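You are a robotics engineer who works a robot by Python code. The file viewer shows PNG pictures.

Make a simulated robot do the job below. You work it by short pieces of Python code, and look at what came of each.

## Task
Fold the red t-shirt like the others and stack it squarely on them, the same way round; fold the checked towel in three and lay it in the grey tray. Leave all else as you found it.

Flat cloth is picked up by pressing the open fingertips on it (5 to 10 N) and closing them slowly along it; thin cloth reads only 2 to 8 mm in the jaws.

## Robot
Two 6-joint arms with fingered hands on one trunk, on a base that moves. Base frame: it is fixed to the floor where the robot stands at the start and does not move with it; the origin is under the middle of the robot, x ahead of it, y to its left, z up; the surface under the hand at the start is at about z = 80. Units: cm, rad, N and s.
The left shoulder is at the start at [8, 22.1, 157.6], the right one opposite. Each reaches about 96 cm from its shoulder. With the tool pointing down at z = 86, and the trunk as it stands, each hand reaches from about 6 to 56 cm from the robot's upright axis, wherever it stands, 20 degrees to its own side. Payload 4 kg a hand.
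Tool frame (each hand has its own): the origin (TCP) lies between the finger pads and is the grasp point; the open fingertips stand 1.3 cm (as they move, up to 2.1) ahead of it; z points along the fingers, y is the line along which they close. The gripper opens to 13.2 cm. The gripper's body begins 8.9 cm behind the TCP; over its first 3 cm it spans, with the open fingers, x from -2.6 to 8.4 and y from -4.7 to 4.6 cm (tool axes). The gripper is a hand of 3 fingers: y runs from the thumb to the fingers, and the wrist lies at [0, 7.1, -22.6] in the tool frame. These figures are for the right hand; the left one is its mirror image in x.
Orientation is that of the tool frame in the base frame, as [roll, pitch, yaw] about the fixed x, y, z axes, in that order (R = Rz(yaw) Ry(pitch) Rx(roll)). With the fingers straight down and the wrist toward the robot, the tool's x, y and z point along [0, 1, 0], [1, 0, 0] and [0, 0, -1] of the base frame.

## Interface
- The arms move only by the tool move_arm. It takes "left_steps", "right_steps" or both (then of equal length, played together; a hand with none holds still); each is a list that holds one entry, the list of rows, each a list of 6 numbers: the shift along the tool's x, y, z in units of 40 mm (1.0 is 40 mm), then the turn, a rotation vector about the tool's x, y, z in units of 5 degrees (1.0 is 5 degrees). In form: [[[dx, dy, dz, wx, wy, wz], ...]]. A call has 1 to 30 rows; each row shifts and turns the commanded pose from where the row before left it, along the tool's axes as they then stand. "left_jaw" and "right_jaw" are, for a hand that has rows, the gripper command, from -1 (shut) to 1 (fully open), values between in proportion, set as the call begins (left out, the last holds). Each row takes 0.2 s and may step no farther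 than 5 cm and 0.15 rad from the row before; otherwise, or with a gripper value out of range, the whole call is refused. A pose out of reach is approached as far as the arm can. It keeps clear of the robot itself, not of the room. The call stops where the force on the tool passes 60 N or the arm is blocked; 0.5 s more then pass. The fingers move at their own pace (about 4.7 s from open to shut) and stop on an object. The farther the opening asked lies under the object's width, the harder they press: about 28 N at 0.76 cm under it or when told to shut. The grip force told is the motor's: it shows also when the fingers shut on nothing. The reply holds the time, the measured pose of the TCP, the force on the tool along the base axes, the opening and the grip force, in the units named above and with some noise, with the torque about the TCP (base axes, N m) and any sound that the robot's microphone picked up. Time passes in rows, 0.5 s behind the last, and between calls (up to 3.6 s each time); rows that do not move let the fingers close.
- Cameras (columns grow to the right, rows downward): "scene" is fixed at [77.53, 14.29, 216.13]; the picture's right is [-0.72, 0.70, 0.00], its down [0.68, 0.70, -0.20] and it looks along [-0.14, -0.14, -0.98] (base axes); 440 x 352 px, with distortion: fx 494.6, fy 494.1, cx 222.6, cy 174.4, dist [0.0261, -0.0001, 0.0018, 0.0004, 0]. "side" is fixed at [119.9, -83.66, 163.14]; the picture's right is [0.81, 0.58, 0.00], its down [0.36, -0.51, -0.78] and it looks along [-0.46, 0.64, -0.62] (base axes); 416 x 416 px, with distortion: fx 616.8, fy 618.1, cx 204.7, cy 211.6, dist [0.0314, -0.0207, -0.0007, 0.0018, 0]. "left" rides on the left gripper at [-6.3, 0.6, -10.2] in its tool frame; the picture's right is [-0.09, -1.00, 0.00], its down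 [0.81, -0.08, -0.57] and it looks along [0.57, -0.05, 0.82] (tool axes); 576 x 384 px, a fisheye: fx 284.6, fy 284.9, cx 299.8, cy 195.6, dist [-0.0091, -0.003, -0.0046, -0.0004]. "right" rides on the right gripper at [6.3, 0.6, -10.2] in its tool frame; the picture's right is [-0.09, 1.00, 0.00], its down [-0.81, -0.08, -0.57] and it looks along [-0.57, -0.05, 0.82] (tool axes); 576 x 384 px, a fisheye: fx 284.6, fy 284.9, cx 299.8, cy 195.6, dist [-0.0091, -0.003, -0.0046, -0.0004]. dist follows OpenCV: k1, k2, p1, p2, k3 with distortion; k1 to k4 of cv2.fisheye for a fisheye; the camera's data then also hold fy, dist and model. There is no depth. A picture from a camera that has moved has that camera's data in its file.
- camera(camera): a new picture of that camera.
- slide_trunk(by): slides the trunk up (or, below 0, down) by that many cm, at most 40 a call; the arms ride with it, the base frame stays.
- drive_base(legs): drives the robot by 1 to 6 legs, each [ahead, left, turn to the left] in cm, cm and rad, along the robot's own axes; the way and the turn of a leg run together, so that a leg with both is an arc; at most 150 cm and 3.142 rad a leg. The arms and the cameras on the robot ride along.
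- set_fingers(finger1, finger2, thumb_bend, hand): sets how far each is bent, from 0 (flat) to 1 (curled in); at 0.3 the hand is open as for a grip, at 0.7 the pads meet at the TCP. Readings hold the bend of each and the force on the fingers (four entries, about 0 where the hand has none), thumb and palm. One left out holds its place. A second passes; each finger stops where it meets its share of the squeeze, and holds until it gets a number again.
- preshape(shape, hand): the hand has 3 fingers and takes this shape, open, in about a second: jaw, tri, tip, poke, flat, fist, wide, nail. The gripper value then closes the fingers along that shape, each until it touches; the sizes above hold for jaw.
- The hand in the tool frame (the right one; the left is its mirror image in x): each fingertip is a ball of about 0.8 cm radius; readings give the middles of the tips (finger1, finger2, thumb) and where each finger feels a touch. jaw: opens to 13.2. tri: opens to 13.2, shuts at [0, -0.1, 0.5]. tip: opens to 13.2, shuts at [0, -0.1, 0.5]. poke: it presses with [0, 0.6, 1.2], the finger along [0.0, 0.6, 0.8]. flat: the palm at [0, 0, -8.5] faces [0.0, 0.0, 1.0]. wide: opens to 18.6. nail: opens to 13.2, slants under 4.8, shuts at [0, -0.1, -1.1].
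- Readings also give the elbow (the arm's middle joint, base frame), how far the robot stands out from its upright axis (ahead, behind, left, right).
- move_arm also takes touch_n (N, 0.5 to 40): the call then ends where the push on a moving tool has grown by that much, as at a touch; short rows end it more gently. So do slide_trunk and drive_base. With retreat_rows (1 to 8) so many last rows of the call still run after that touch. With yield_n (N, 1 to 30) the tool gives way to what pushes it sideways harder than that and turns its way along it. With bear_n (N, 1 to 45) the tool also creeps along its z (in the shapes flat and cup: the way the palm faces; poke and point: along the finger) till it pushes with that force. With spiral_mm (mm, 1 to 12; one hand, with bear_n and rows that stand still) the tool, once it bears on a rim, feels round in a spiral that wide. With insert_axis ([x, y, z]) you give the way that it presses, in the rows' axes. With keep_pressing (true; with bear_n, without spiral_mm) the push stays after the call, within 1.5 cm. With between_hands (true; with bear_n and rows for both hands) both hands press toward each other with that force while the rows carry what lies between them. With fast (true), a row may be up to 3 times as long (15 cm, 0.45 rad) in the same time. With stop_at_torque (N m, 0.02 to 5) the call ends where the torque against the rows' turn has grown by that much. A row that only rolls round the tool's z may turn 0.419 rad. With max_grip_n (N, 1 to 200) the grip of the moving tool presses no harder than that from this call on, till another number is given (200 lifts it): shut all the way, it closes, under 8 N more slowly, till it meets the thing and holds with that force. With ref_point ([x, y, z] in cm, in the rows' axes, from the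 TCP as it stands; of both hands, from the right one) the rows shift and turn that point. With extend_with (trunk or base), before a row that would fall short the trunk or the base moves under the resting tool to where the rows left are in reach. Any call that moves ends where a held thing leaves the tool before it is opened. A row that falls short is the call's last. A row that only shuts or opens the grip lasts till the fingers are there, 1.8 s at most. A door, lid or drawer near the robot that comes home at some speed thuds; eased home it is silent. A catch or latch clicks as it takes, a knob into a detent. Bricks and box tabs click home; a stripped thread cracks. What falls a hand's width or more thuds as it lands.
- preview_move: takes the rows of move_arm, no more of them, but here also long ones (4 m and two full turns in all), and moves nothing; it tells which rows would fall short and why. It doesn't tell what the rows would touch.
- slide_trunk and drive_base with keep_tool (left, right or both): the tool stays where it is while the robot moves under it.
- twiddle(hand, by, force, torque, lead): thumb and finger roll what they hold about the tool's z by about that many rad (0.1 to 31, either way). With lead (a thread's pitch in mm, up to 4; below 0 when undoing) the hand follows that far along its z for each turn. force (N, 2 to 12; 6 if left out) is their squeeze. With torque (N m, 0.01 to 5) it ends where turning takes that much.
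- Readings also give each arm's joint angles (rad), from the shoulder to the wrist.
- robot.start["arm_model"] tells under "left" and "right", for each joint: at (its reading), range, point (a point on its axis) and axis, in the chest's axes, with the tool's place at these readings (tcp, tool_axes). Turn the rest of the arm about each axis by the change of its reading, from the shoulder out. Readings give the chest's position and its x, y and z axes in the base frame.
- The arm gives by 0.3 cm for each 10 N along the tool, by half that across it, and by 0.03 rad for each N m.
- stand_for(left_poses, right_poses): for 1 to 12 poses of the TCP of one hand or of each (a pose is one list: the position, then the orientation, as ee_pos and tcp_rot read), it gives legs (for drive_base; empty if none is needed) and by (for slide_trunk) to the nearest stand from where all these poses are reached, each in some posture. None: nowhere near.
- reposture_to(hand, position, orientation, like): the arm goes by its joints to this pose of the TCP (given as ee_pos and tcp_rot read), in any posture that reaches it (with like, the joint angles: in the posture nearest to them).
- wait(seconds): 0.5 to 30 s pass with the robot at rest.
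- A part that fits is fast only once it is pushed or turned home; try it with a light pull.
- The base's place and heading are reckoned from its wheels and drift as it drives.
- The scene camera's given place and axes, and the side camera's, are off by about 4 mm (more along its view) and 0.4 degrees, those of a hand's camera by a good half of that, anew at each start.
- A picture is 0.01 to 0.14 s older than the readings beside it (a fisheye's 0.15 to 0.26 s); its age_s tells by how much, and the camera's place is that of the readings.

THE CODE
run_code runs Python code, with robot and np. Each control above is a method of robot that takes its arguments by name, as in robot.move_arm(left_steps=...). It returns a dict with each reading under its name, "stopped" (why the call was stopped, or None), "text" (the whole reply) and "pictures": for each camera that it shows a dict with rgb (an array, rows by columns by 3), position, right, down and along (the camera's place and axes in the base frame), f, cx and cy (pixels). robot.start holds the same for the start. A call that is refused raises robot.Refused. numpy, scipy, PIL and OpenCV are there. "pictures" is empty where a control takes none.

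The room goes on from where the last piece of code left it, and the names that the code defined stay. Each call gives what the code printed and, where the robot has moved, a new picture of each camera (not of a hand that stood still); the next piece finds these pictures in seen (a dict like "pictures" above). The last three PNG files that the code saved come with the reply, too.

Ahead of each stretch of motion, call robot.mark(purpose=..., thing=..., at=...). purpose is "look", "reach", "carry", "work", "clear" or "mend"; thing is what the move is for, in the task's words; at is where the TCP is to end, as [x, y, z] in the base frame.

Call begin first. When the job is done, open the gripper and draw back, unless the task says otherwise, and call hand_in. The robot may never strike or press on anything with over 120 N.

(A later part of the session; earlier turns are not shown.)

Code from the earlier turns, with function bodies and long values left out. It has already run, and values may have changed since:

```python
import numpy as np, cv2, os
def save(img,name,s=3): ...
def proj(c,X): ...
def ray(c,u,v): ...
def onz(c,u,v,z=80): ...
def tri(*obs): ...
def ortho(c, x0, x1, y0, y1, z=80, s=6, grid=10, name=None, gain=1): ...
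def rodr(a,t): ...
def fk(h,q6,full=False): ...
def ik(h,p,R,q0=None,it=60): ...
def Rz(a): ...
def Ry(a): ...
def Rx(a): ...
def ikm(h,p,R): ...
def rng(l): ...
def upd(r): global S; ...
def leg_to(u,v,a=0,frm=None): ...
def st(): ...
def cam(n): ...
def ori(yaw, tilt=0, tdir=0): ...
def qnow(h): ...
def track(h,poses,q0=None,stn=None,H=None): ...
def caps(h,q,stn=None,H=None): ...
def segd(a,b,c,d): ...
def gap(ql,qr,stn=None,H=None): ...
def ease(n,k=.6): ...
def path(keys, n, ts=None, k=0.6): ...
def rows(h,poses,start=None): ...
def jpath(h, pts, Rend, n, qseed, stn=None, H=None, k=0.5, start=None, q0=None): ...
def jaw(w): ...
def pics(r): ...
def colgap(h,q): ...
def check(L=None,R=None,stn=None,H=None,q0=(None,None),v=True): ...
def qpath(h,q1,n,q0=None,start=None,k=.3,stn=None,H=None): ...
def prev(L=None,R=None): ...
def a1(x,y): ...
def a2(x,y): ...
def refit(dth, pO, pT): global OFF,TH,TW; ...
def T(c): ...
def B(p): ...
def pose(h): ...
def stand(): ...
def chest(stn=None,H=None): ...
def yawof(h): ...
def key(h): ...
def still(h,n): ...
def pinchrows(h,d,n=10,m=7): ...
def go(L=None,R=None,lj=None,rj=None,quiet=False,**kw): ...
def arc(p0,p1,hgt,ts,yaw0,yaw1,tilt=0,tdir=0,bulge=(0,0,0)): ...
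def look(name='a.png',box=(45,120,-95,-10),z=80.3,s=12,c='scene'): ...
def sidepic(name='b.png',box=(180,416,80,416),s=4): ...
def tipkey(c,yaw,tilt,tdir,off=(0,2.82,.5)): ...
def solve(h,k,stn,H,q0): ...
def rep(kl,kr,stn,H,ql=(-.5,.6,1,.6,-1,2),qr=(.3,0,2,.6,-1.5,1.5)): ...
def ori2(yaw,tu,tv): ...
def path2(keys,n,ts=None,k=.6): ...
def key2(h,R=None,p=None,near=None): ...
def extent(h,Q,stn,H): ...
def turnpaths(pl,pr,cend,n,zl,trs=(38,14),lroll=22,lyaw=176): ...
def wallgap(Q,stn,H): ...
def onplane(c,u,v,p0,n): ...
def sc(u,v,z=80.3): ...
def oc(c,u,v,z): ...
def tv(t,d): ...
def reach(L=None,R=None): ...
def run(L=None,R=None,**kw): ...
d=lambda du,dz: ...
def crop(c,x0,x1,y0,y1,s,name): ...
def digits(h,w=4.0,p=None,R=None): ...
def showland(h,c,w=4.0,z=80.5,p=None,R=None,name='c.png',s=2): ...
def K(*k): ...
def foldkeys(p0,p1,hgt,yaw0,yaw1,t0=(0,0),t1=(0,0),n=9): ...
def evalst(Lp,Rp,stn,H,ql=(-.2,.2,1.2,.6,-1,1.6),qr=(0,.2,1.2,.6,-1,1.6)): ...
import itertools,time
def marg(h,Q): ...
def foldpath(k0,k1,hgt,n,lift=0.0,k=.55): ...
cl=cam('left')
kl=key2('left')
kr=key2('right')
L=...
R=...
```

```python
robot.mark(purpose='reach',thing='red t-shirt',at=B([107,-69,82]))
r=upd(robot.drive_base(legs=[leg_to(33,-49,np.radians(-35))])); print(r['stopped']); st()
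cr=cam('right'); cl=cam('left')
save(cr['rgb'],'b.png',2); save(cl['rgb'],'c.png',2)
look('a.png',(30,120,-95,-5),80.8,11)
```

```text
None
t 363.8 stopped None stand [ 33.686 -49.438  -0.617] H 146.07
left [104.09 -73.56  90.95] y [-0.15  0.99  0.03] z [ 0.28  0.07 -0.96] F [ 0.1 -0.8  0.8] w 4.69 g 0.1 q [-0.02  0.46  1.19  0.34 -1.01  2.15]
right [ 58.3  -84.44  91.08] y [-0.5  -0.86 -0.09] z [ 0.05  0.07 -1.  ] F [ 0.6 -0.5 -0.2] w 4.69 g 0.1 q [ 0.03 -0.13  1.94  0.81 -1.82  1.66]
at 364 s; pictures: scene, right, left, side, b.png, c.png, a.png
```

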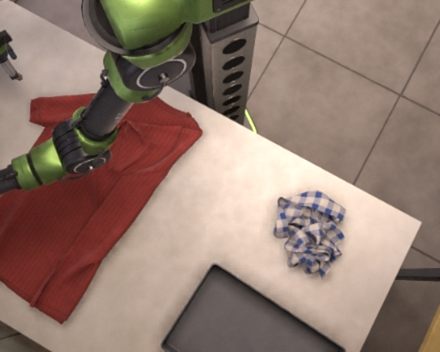

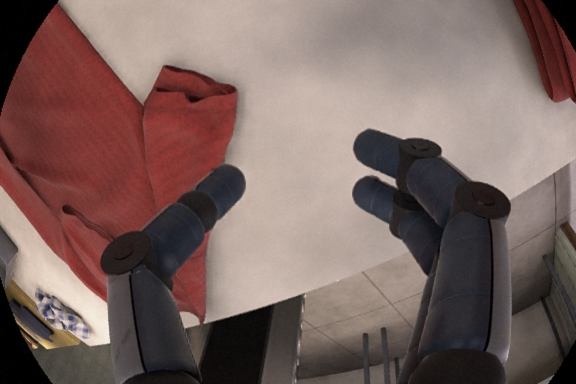

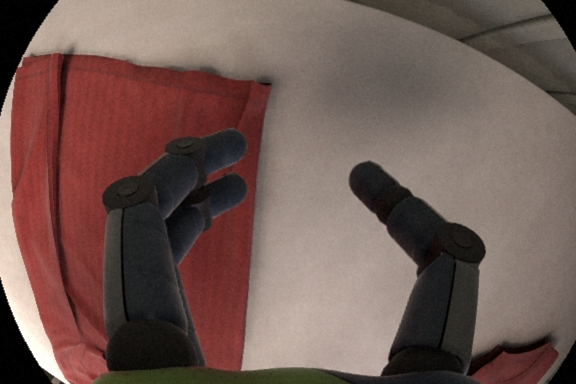

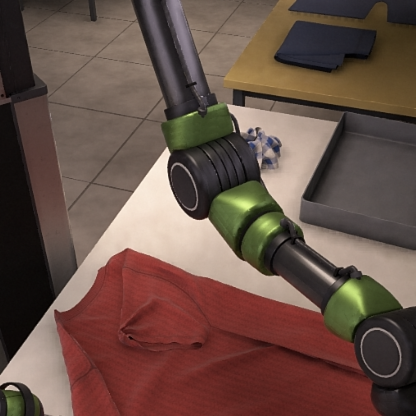

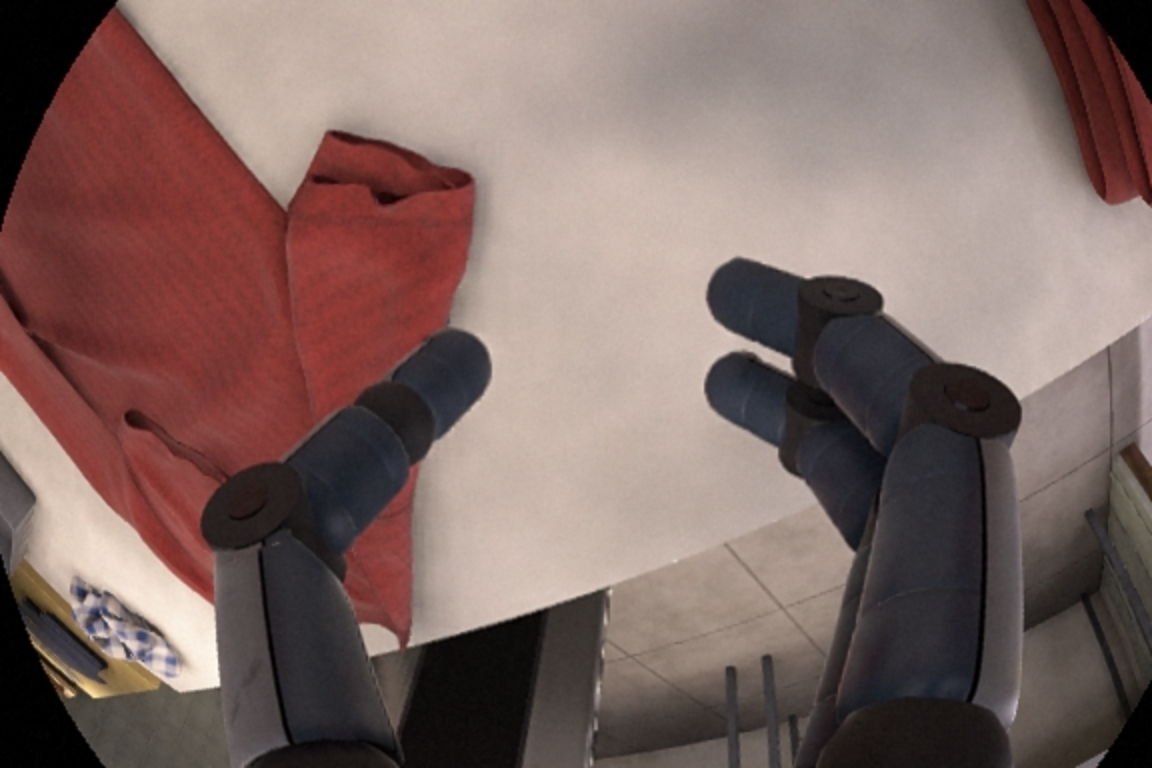

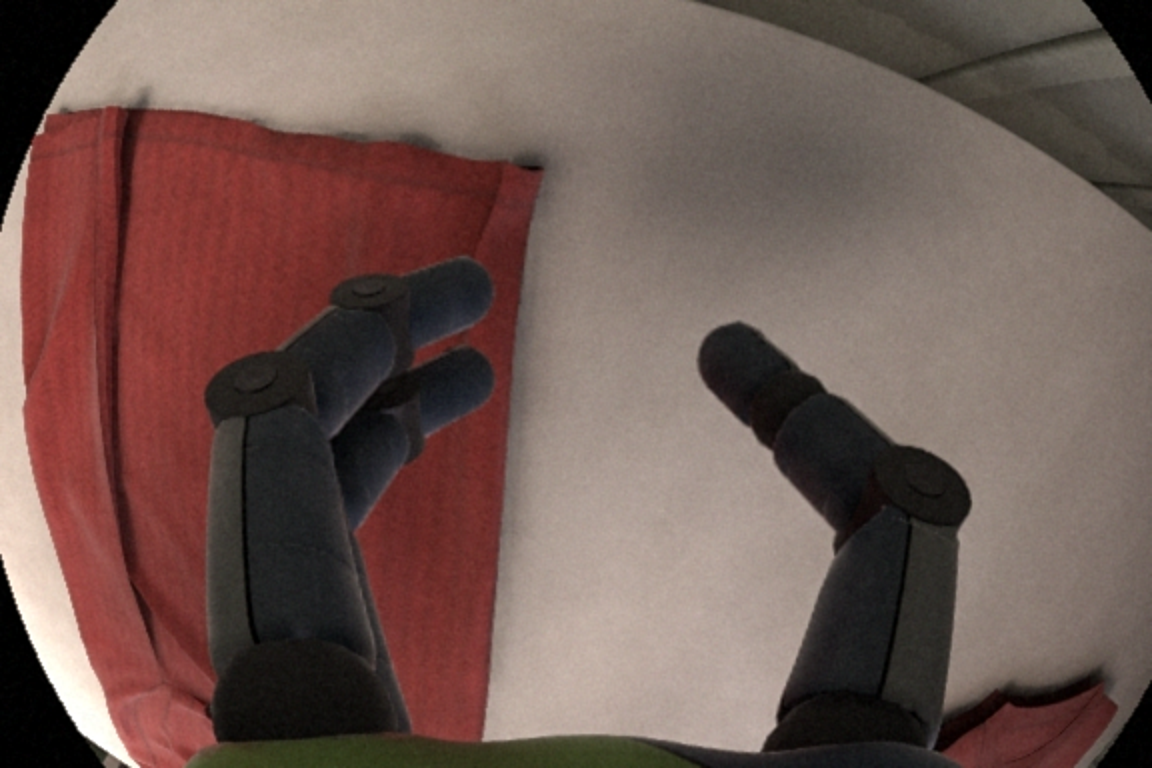

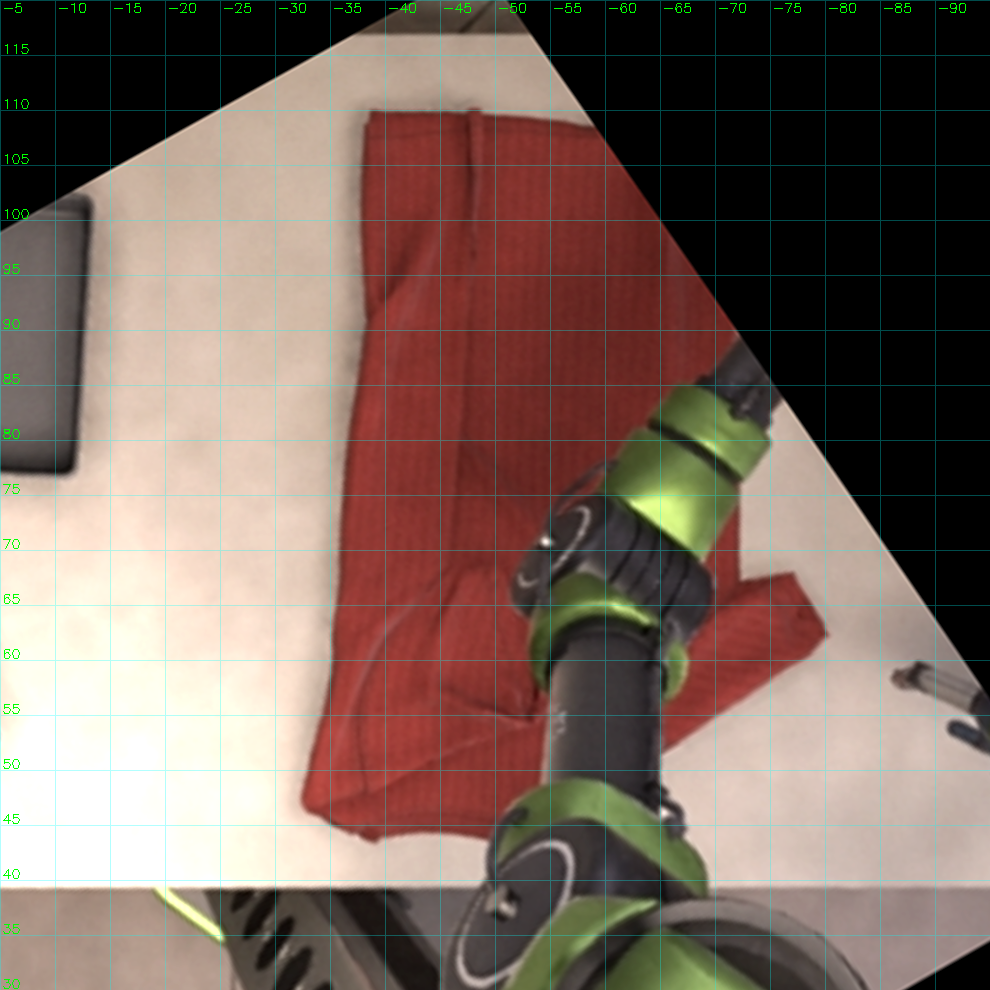

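```python
ortho(cl,60,115,-85,-30,80.8,18,5,'a.png')
ortho(cr,45,80,-90,-55,81.2,28,5,'b.png')
crop(cl,150,330,50,200,7,'c.png')
cs=cam('scene')
print('low corner',tri((cr,165,66),(cs,29.5,121)),'fold corner',tri((cr,236,89),(cs,31,99)))
```

```text
low corner (array([ 68.02, -77.13,  80.63]), array([0.17, 0.17])) fold corner (array([ 62.46, -80.48,  80.52]), array([0.33, 0.33]))
at 364 s; pictures: a.png, b.png, c.png
```

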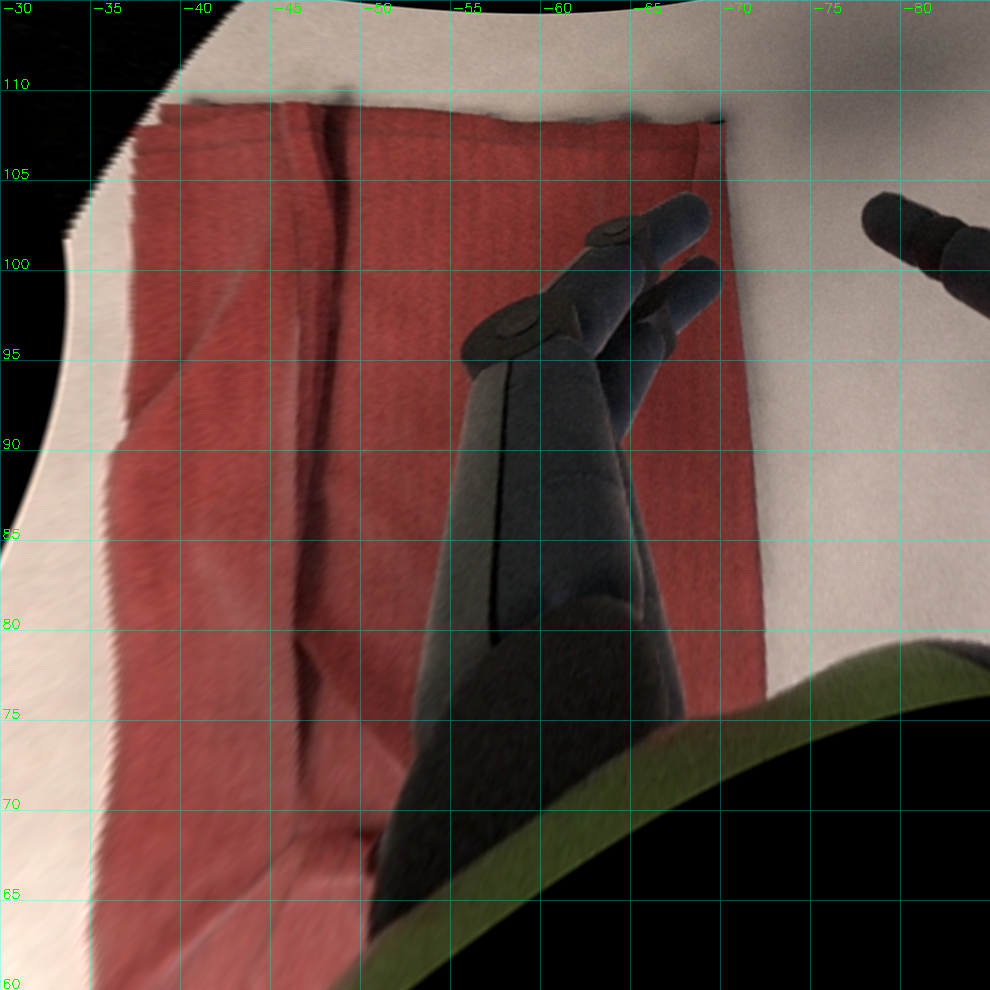

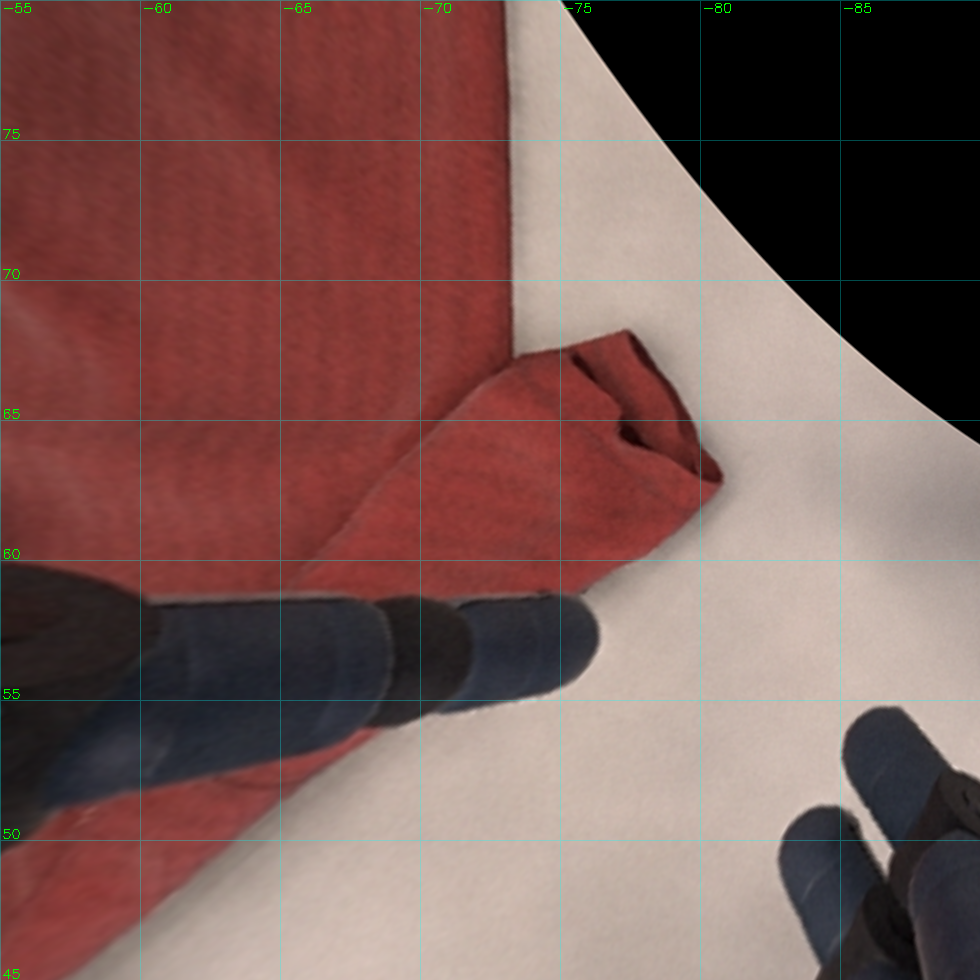

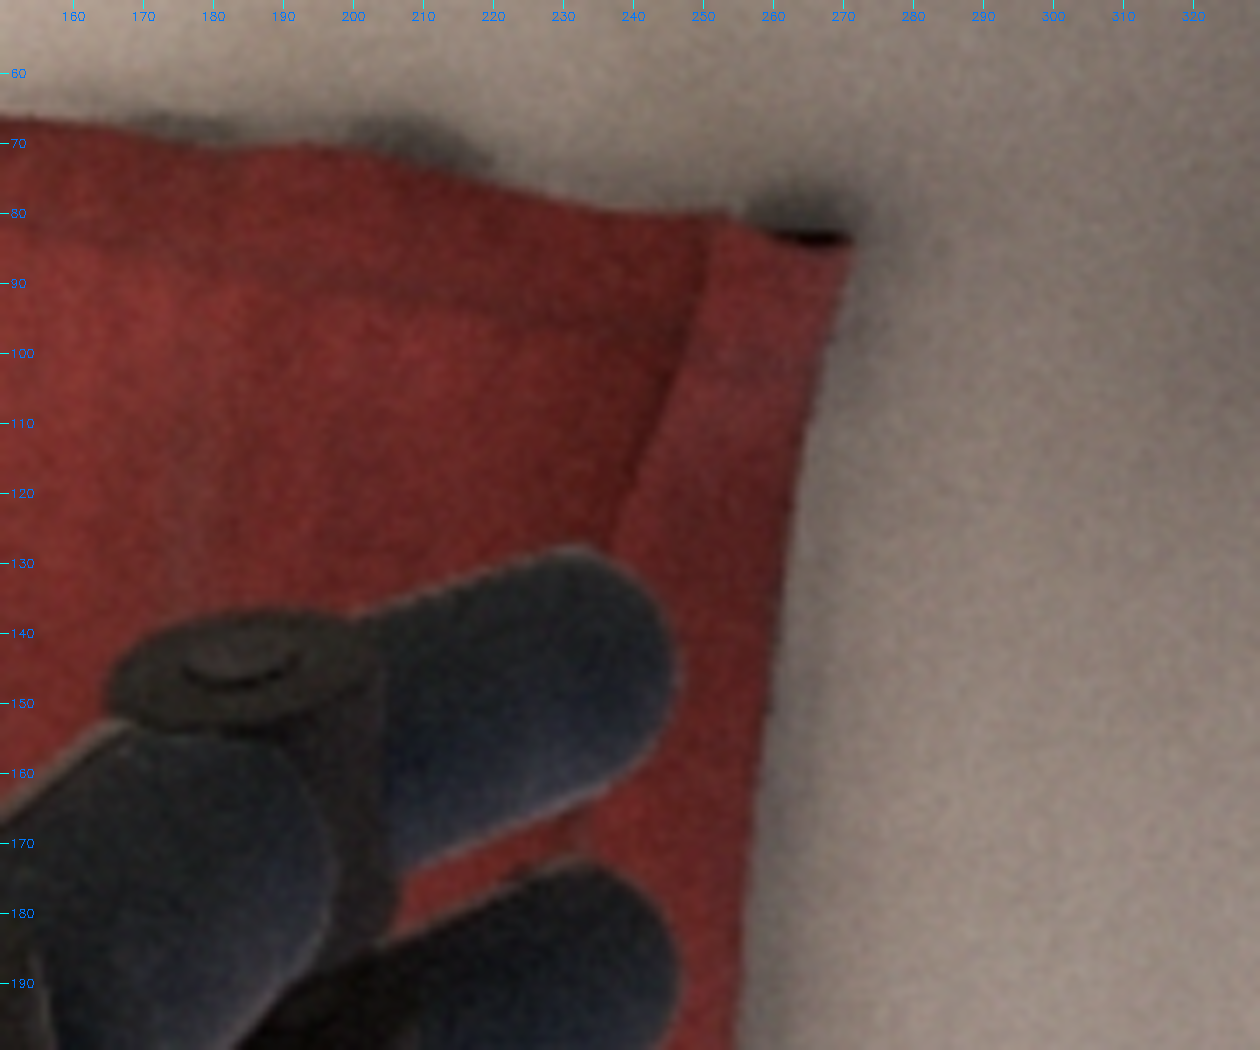

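```python
cr0=cr
kl=key2('left'); kr=key2('right')
L=path2([kl,[106.2,-70.3,84.2,94,15,0]],9); R=path2([kr,[62,-79.5,88.5,-130,0,0],[64.3,-76.3,85,-135,0,0]],9)
robot.mark(purpose='reach',thing='red t-shirt',at=B([64.3,-76.3,82.5]))
run(L,R,rj=jaw(4.2))
cr=cam('right'); cl=cam('left'); cs=cam('scene')
showland('right',cr,4.2,81.3,name='a.png'); showland('left',cl,4.7,80.8,name='b.png')
crop(cr0,130,260,50,170,8,'c.png')
```

```text
left err 0.02 margin [1.77 1.63 0.86 2.26 1.02 0.87] maxdq 0.05 elbow z 115 qend [ 0.09  0.51  0.89  0.6  -0.87  1.8 ] step 1.2 0.015
right err 0.01 margin [1.53 1.02 0.63 2.07 0.22 0.98] maxdq 0.07 elbow z 108 qend [-0.33 -0.12  1.77  0.62 -1.33  2.02] step 1.7 0.045
gap 23.0
column [np.float64(17.9), np.float64(10.9)]
t 366.0 stopped None stand [ 33.686 -49.438  -0.617] H 146.07
left [106.17 -70.35  84.2 ] y [-0.07  1.   -0.02] z [ 0.26 -0.   -0.97] F [ 0.2 -0.6  1.1] w 4.69 g 0.0 q [ 0.09  0.49  0.94  0.6  -0.88  1.82]
right [ 64.35 -76.33  84.98] y [-0.71 -0.71  0.  ] z [ 0. -0. -1.] F [ 0.3 -0.6  0.7] w 4.13 g 0.0 q [-0.34 -0.13  1.79  0.62 -1.32  2.02]
at 366 s; pictures: scene, right, left, side, a.png, b.png, c.png
```

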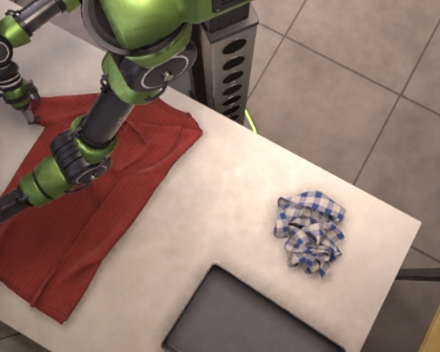

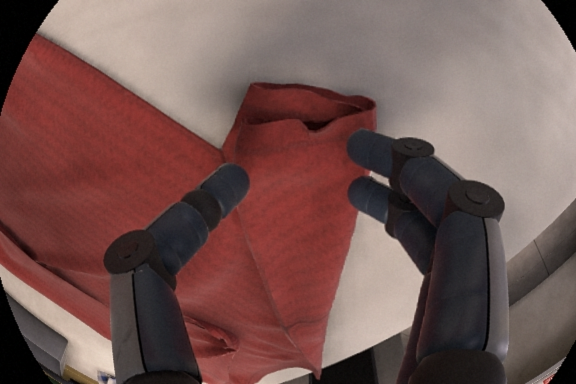

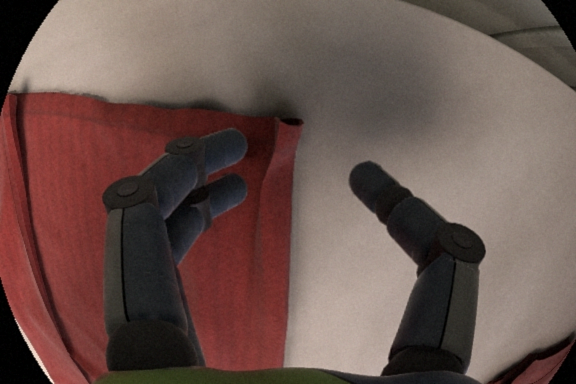

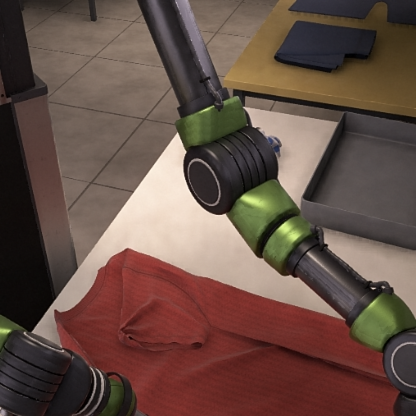

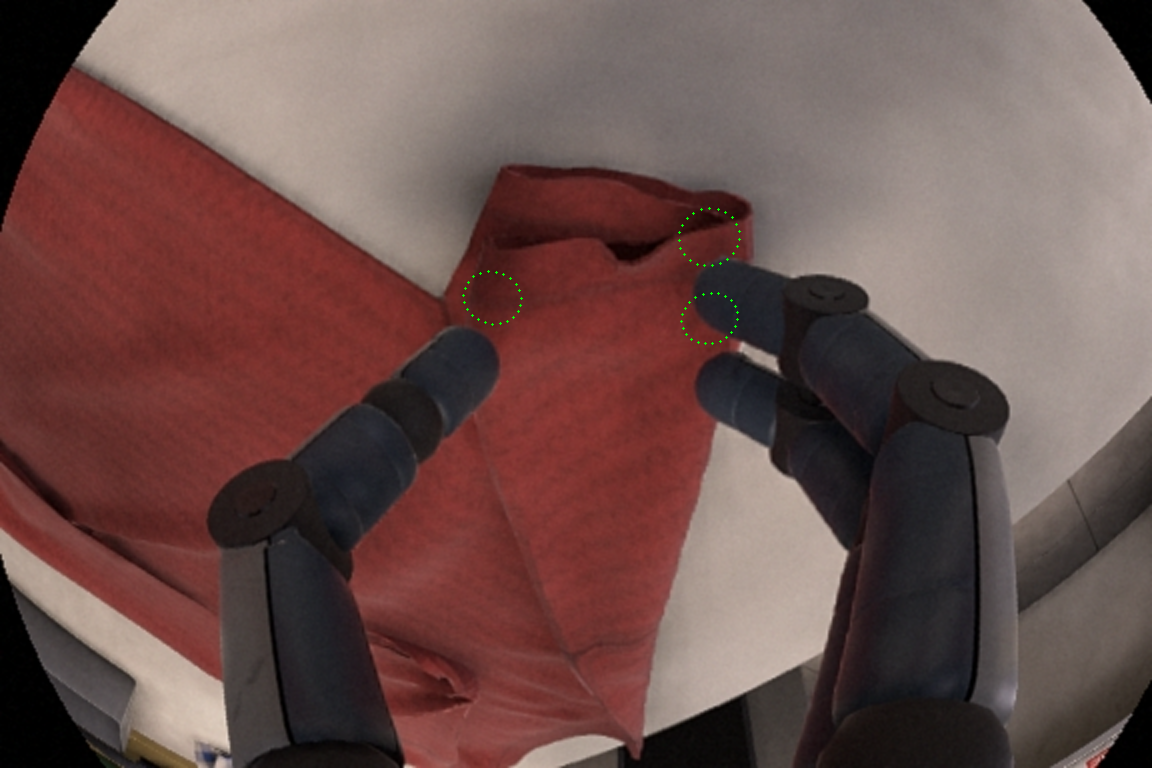

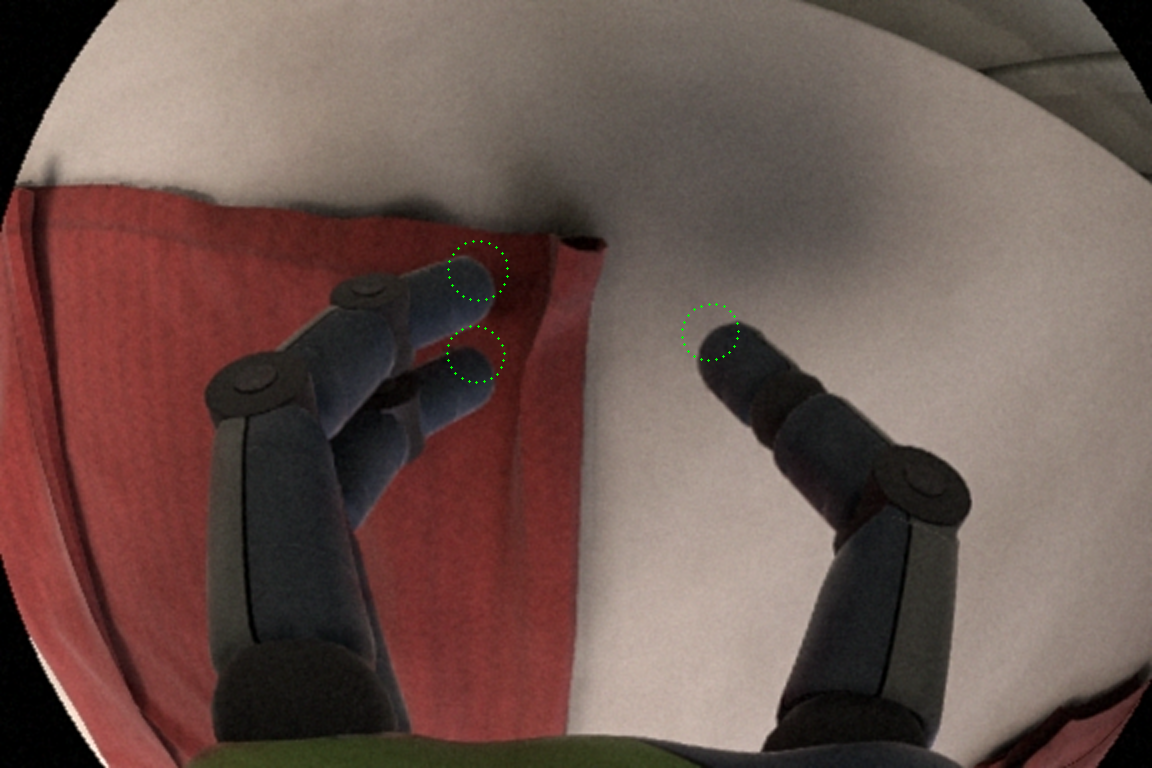

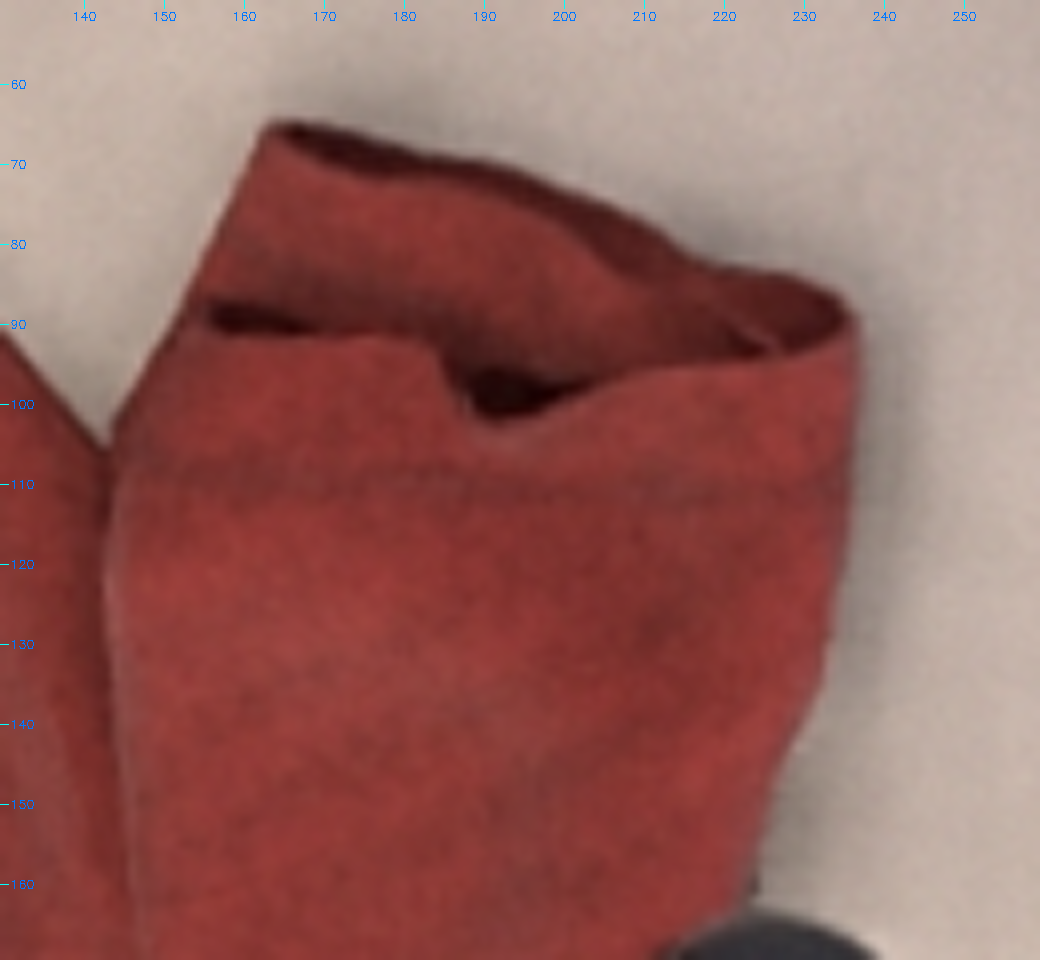

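```python
crop(cr,215,395,70,190,7,'a.png')
print('bulge',tri((cr0,192,102),(cr,312,131)))
print('tip',tri((cr0,155.5,88),(cr,245,120)))
print('kink',tri((cr0,183,92),(cr,299,119)))
print('low',tri((cr0,163,65),(cr,252,83)))
print('fold',tri((cr0,236.5,89),(cr,376,105)))
```

```text
bulge (array([ 64.3 , -77.28,  81.25]), array([0., 0.]))
tip (array([ 67.39, -75.52,  81.18]), array([0.03, 0.03]))
kink (array([ 65.35, -77.48,  81.67]), array([0.01, 0.01]))
low (array([ 68.28, -77.34,  81.04]), array([0.01, 0.01]))
fold (array([ 62.7 , -80.63,  80.9 ]), array([0.1, 0.1]))
at 366 s; pictures: a.png
```

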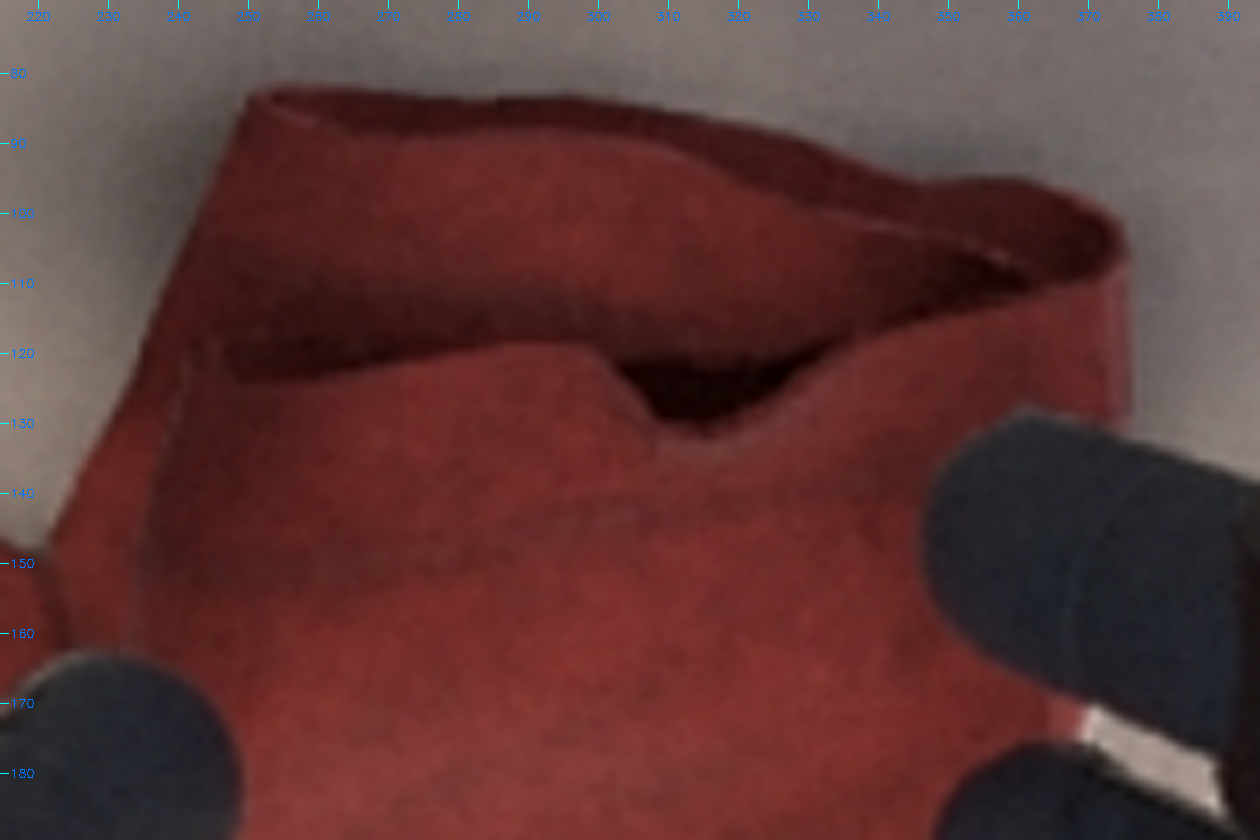

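```python
kl=key2('left'); kr=key2('right')
L=path2([kl,[106.4,-71.0,82.1,94,13,0]],4); R=path2([kr,[64.6,-76.0,82.4,-135,0,0]],4)
run(L,R,quiet=True)
go(still('left',3),None,bear_n=6,quiet=True)
print([q.round(1) for q in digits('left',4.7)])
go(pinchrows('left',1.9),None,lj=-1,bear_n=6,quiet=True)
go(None,still('right',9),rj=-1)
kl=key2('left'); kr=key2('right')
L=path2([kl,[106.6,-67.3,87.5,94,14,0]],6); R=path2([kr,[63.2,-77.3,87,-133,0,0]],6)
robot.mark(purpose='work',thing='red t-shirt',at=B([57,-83,83]))
run(L,R)
cr=cam('right'); cl=cam('left'); save(cr['rgb'],'a.png',2); save(cl['rgb'],'b.png',2)
```

```text
left err 0.0 margin [1.78 1.57 0.66 2.19 1.15 1.21] maxdq 0.07 elbow z 116 qend [ 0.09  0.59  0.69  0.67 -0.8   1.73] step 0.7 0.011
right err 0.01 margin [1.52 1.03 0.81 2.23 0.7  0.99] maxdq 0.03 elbow z 108 qend [-0.35 -0.11  1.69  0.63 -1.26  1.99] step 0.8 0.001
gap 23.1
column [np.float64(18.7), np.float64(11.4)]
[array([105.2, -67.8,  81. ]), array([107.6, -67.7,  81.6]), array([106.8, -74.1,  81.5])]
t 375.0 stopped None stand [ 33.686 -49.438  -0.617] H 146.07
left [106.5  -69.14  81.72] y [-0.07  1.   -0.01] z [ 0.23  0.   -0.97] F [ 0.3 -0.3  3.9] w 0.0 g 27.8 q [ 0.12  0.53  0.79  0.66 -0.85  1.73]
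right [ 64.58 -76.03  82.43] y [-0.71 -0.71  0.  ] z [-0.01  0.   -1.  ] F [ 0.4 -0.3  0.8] w 0.0 g 28.3 q [-0.35 -0.12  1.7   0.63 -1.26  1.99]
left err 0.01 margin [1.72 1.61 0.75 2.21 0.98 1.16] maxdq 0.08 elbow z 114 qend [ 0.15  0.46  1.08  0.58 -1.03  1.85] step 1.3 0.003
right err 0.02 margin [1.53 1.02 0.72 2.23 0.59 1.01] maxdq 0.04 elbow z 108 qend [-0.29 -0.13  1.85  0.63 -1.42  1.99] step 1.1 0.008
gap 24.7
column [np.float64(18.1), np.float64(11.0)]
t 376.6 stopped None stand [ 33.686 -49.438  -0.617] H 146.07
left [106.52 -67.19  87.28] y [-0.07  1.   -0.01] z [ 0.23  0.   -0.97] F [-0.1 -0.6  0.4] w 0.0 g 27.7 q [ 0.15  0.44  1.11  0.57 -1.04  1.86]
right [ 63.19 -77.25  86.94] y [-0.69 -0.73  0.  ] z [ 0. -0. -1.] F [ 0.2 -0.2 -0.7] w 0.0 g 27.7 q [-0.3  -0.15  1.86  0.63 -1.41  2.  ]
at 377 s; pictures: scene, right, left, side, a.png, b.png
```

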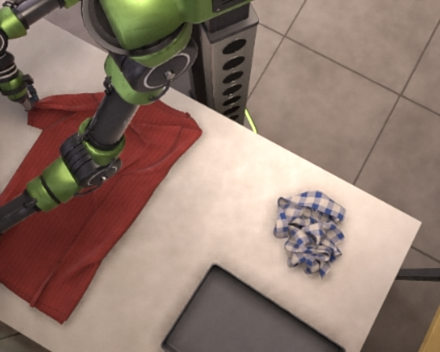

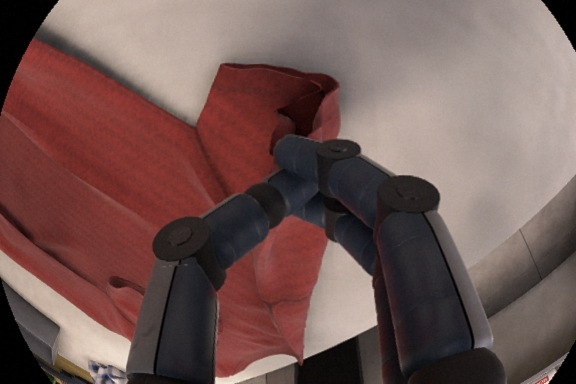

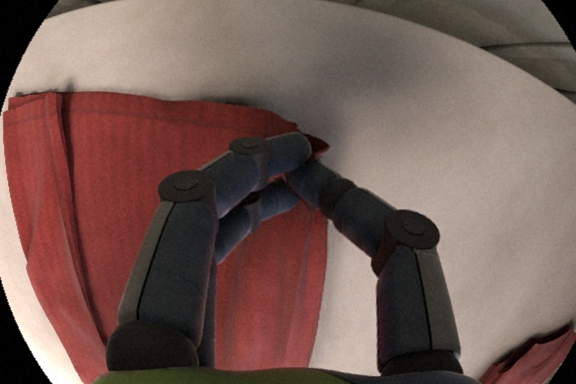

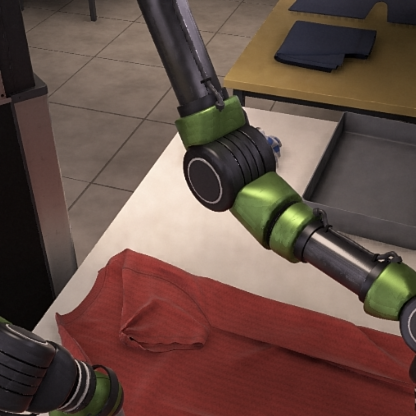

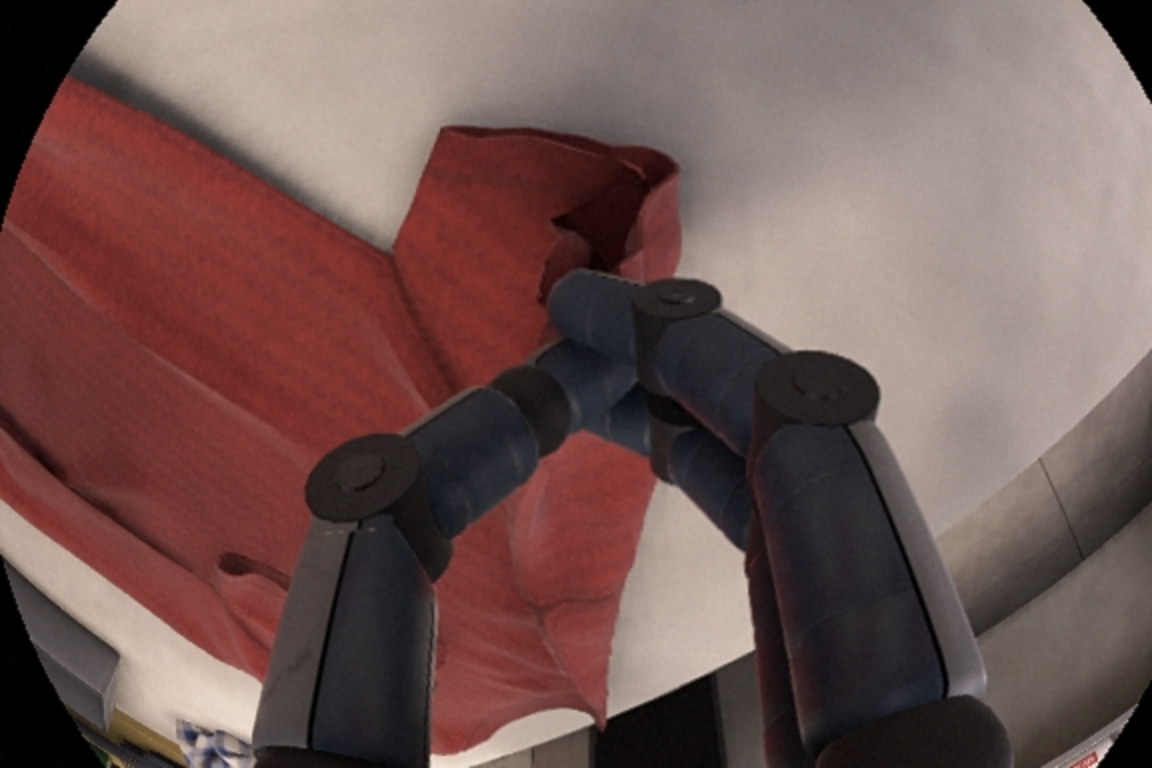

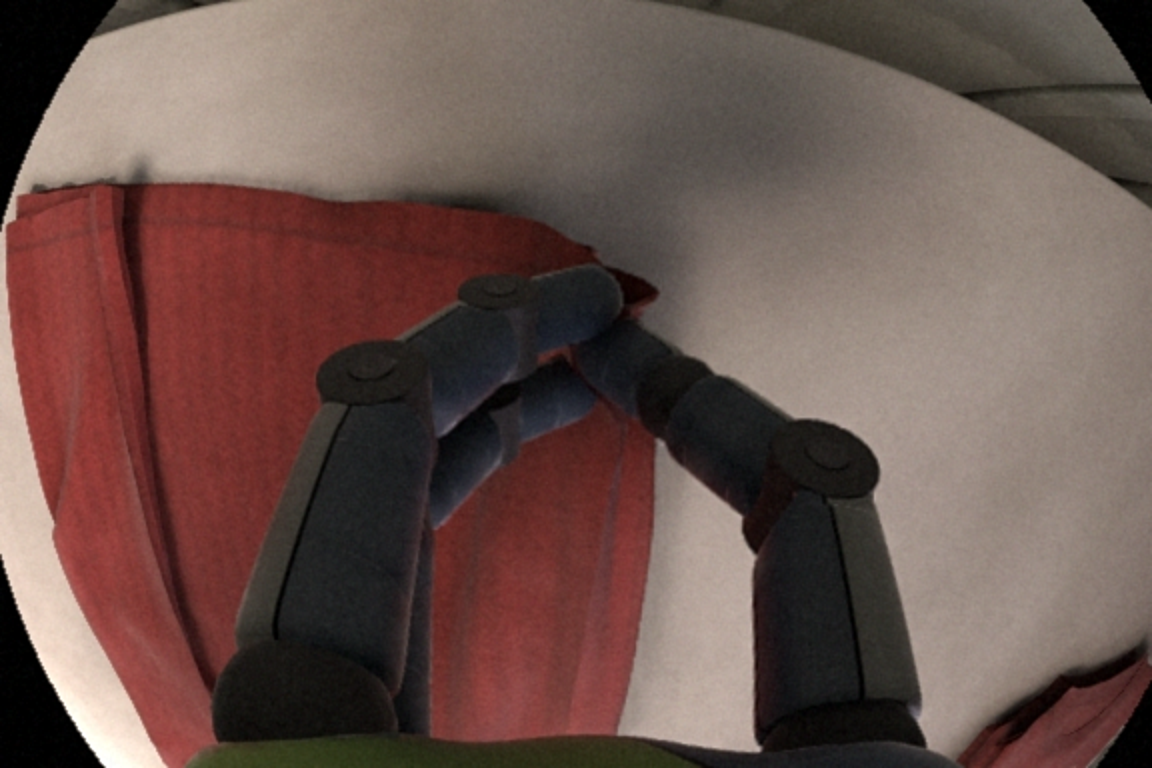

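```python
kl=key2('left'); kr=key2('right')
L=path2([kl,[106.7,-64,87.8,94,14,0],[107,-59.5,83.6,94,14,0]],9); R=path2([kr,[60.5,-80,88,-120,0,0],[58.2,-82.3,84,-108,0,0]],9)
run(L,R)
cr=cam('right'); cl=cam('left'); save(cr['rgb'],'a.png',2); save(cl['rgb'],'b.png',2)
look('c.png',(30,120,-95,-5),80.8,11)
```

```text
left err 0.02 margin [1.58 1.54 1.04 2.2  0.91 1.16] maxdq 0.03 elbow z 113 qend [ 0.29  0.39  1.07  0.66 -1.05  1.66] step 1.3 0.003
right err 0.01 margin [1.59 1.02 0.69 2.16 0.25 1.03] maxdq 0.08 elbow z 108 qend [-0.08 -0.12  1.74  0.69 -1.75  1.44] step 1.5 0.065
gap 25.8
column [np.float64(17.6), np.float64(10.9)]
t 379.6 stopped None stand [ 33.686 -49.438  -0.617] H 146.07
left [107.06 -59.58  83.62] y [-0.06  1.   -0.02] z [ 0.25 -0.01 -0.97] F [ 0.  -0.9  0.8] w 0.0 g 27.3 q [ 0.29  0.37  1.1   0.67 -1.06  1.66]
right [ 58.19 -82.27  84.08] y [-0.31 -0.95 -0.01] z [ 0.  0. -1.] F [ 0.4 -0.2  0.6] w 0.0 g 3.2 q [-0.08 -0.13  1.76  0.7  -1.76  1.44]
at 380 s; pictures: scene, right, left, side, a.png, b.png, c.png
```

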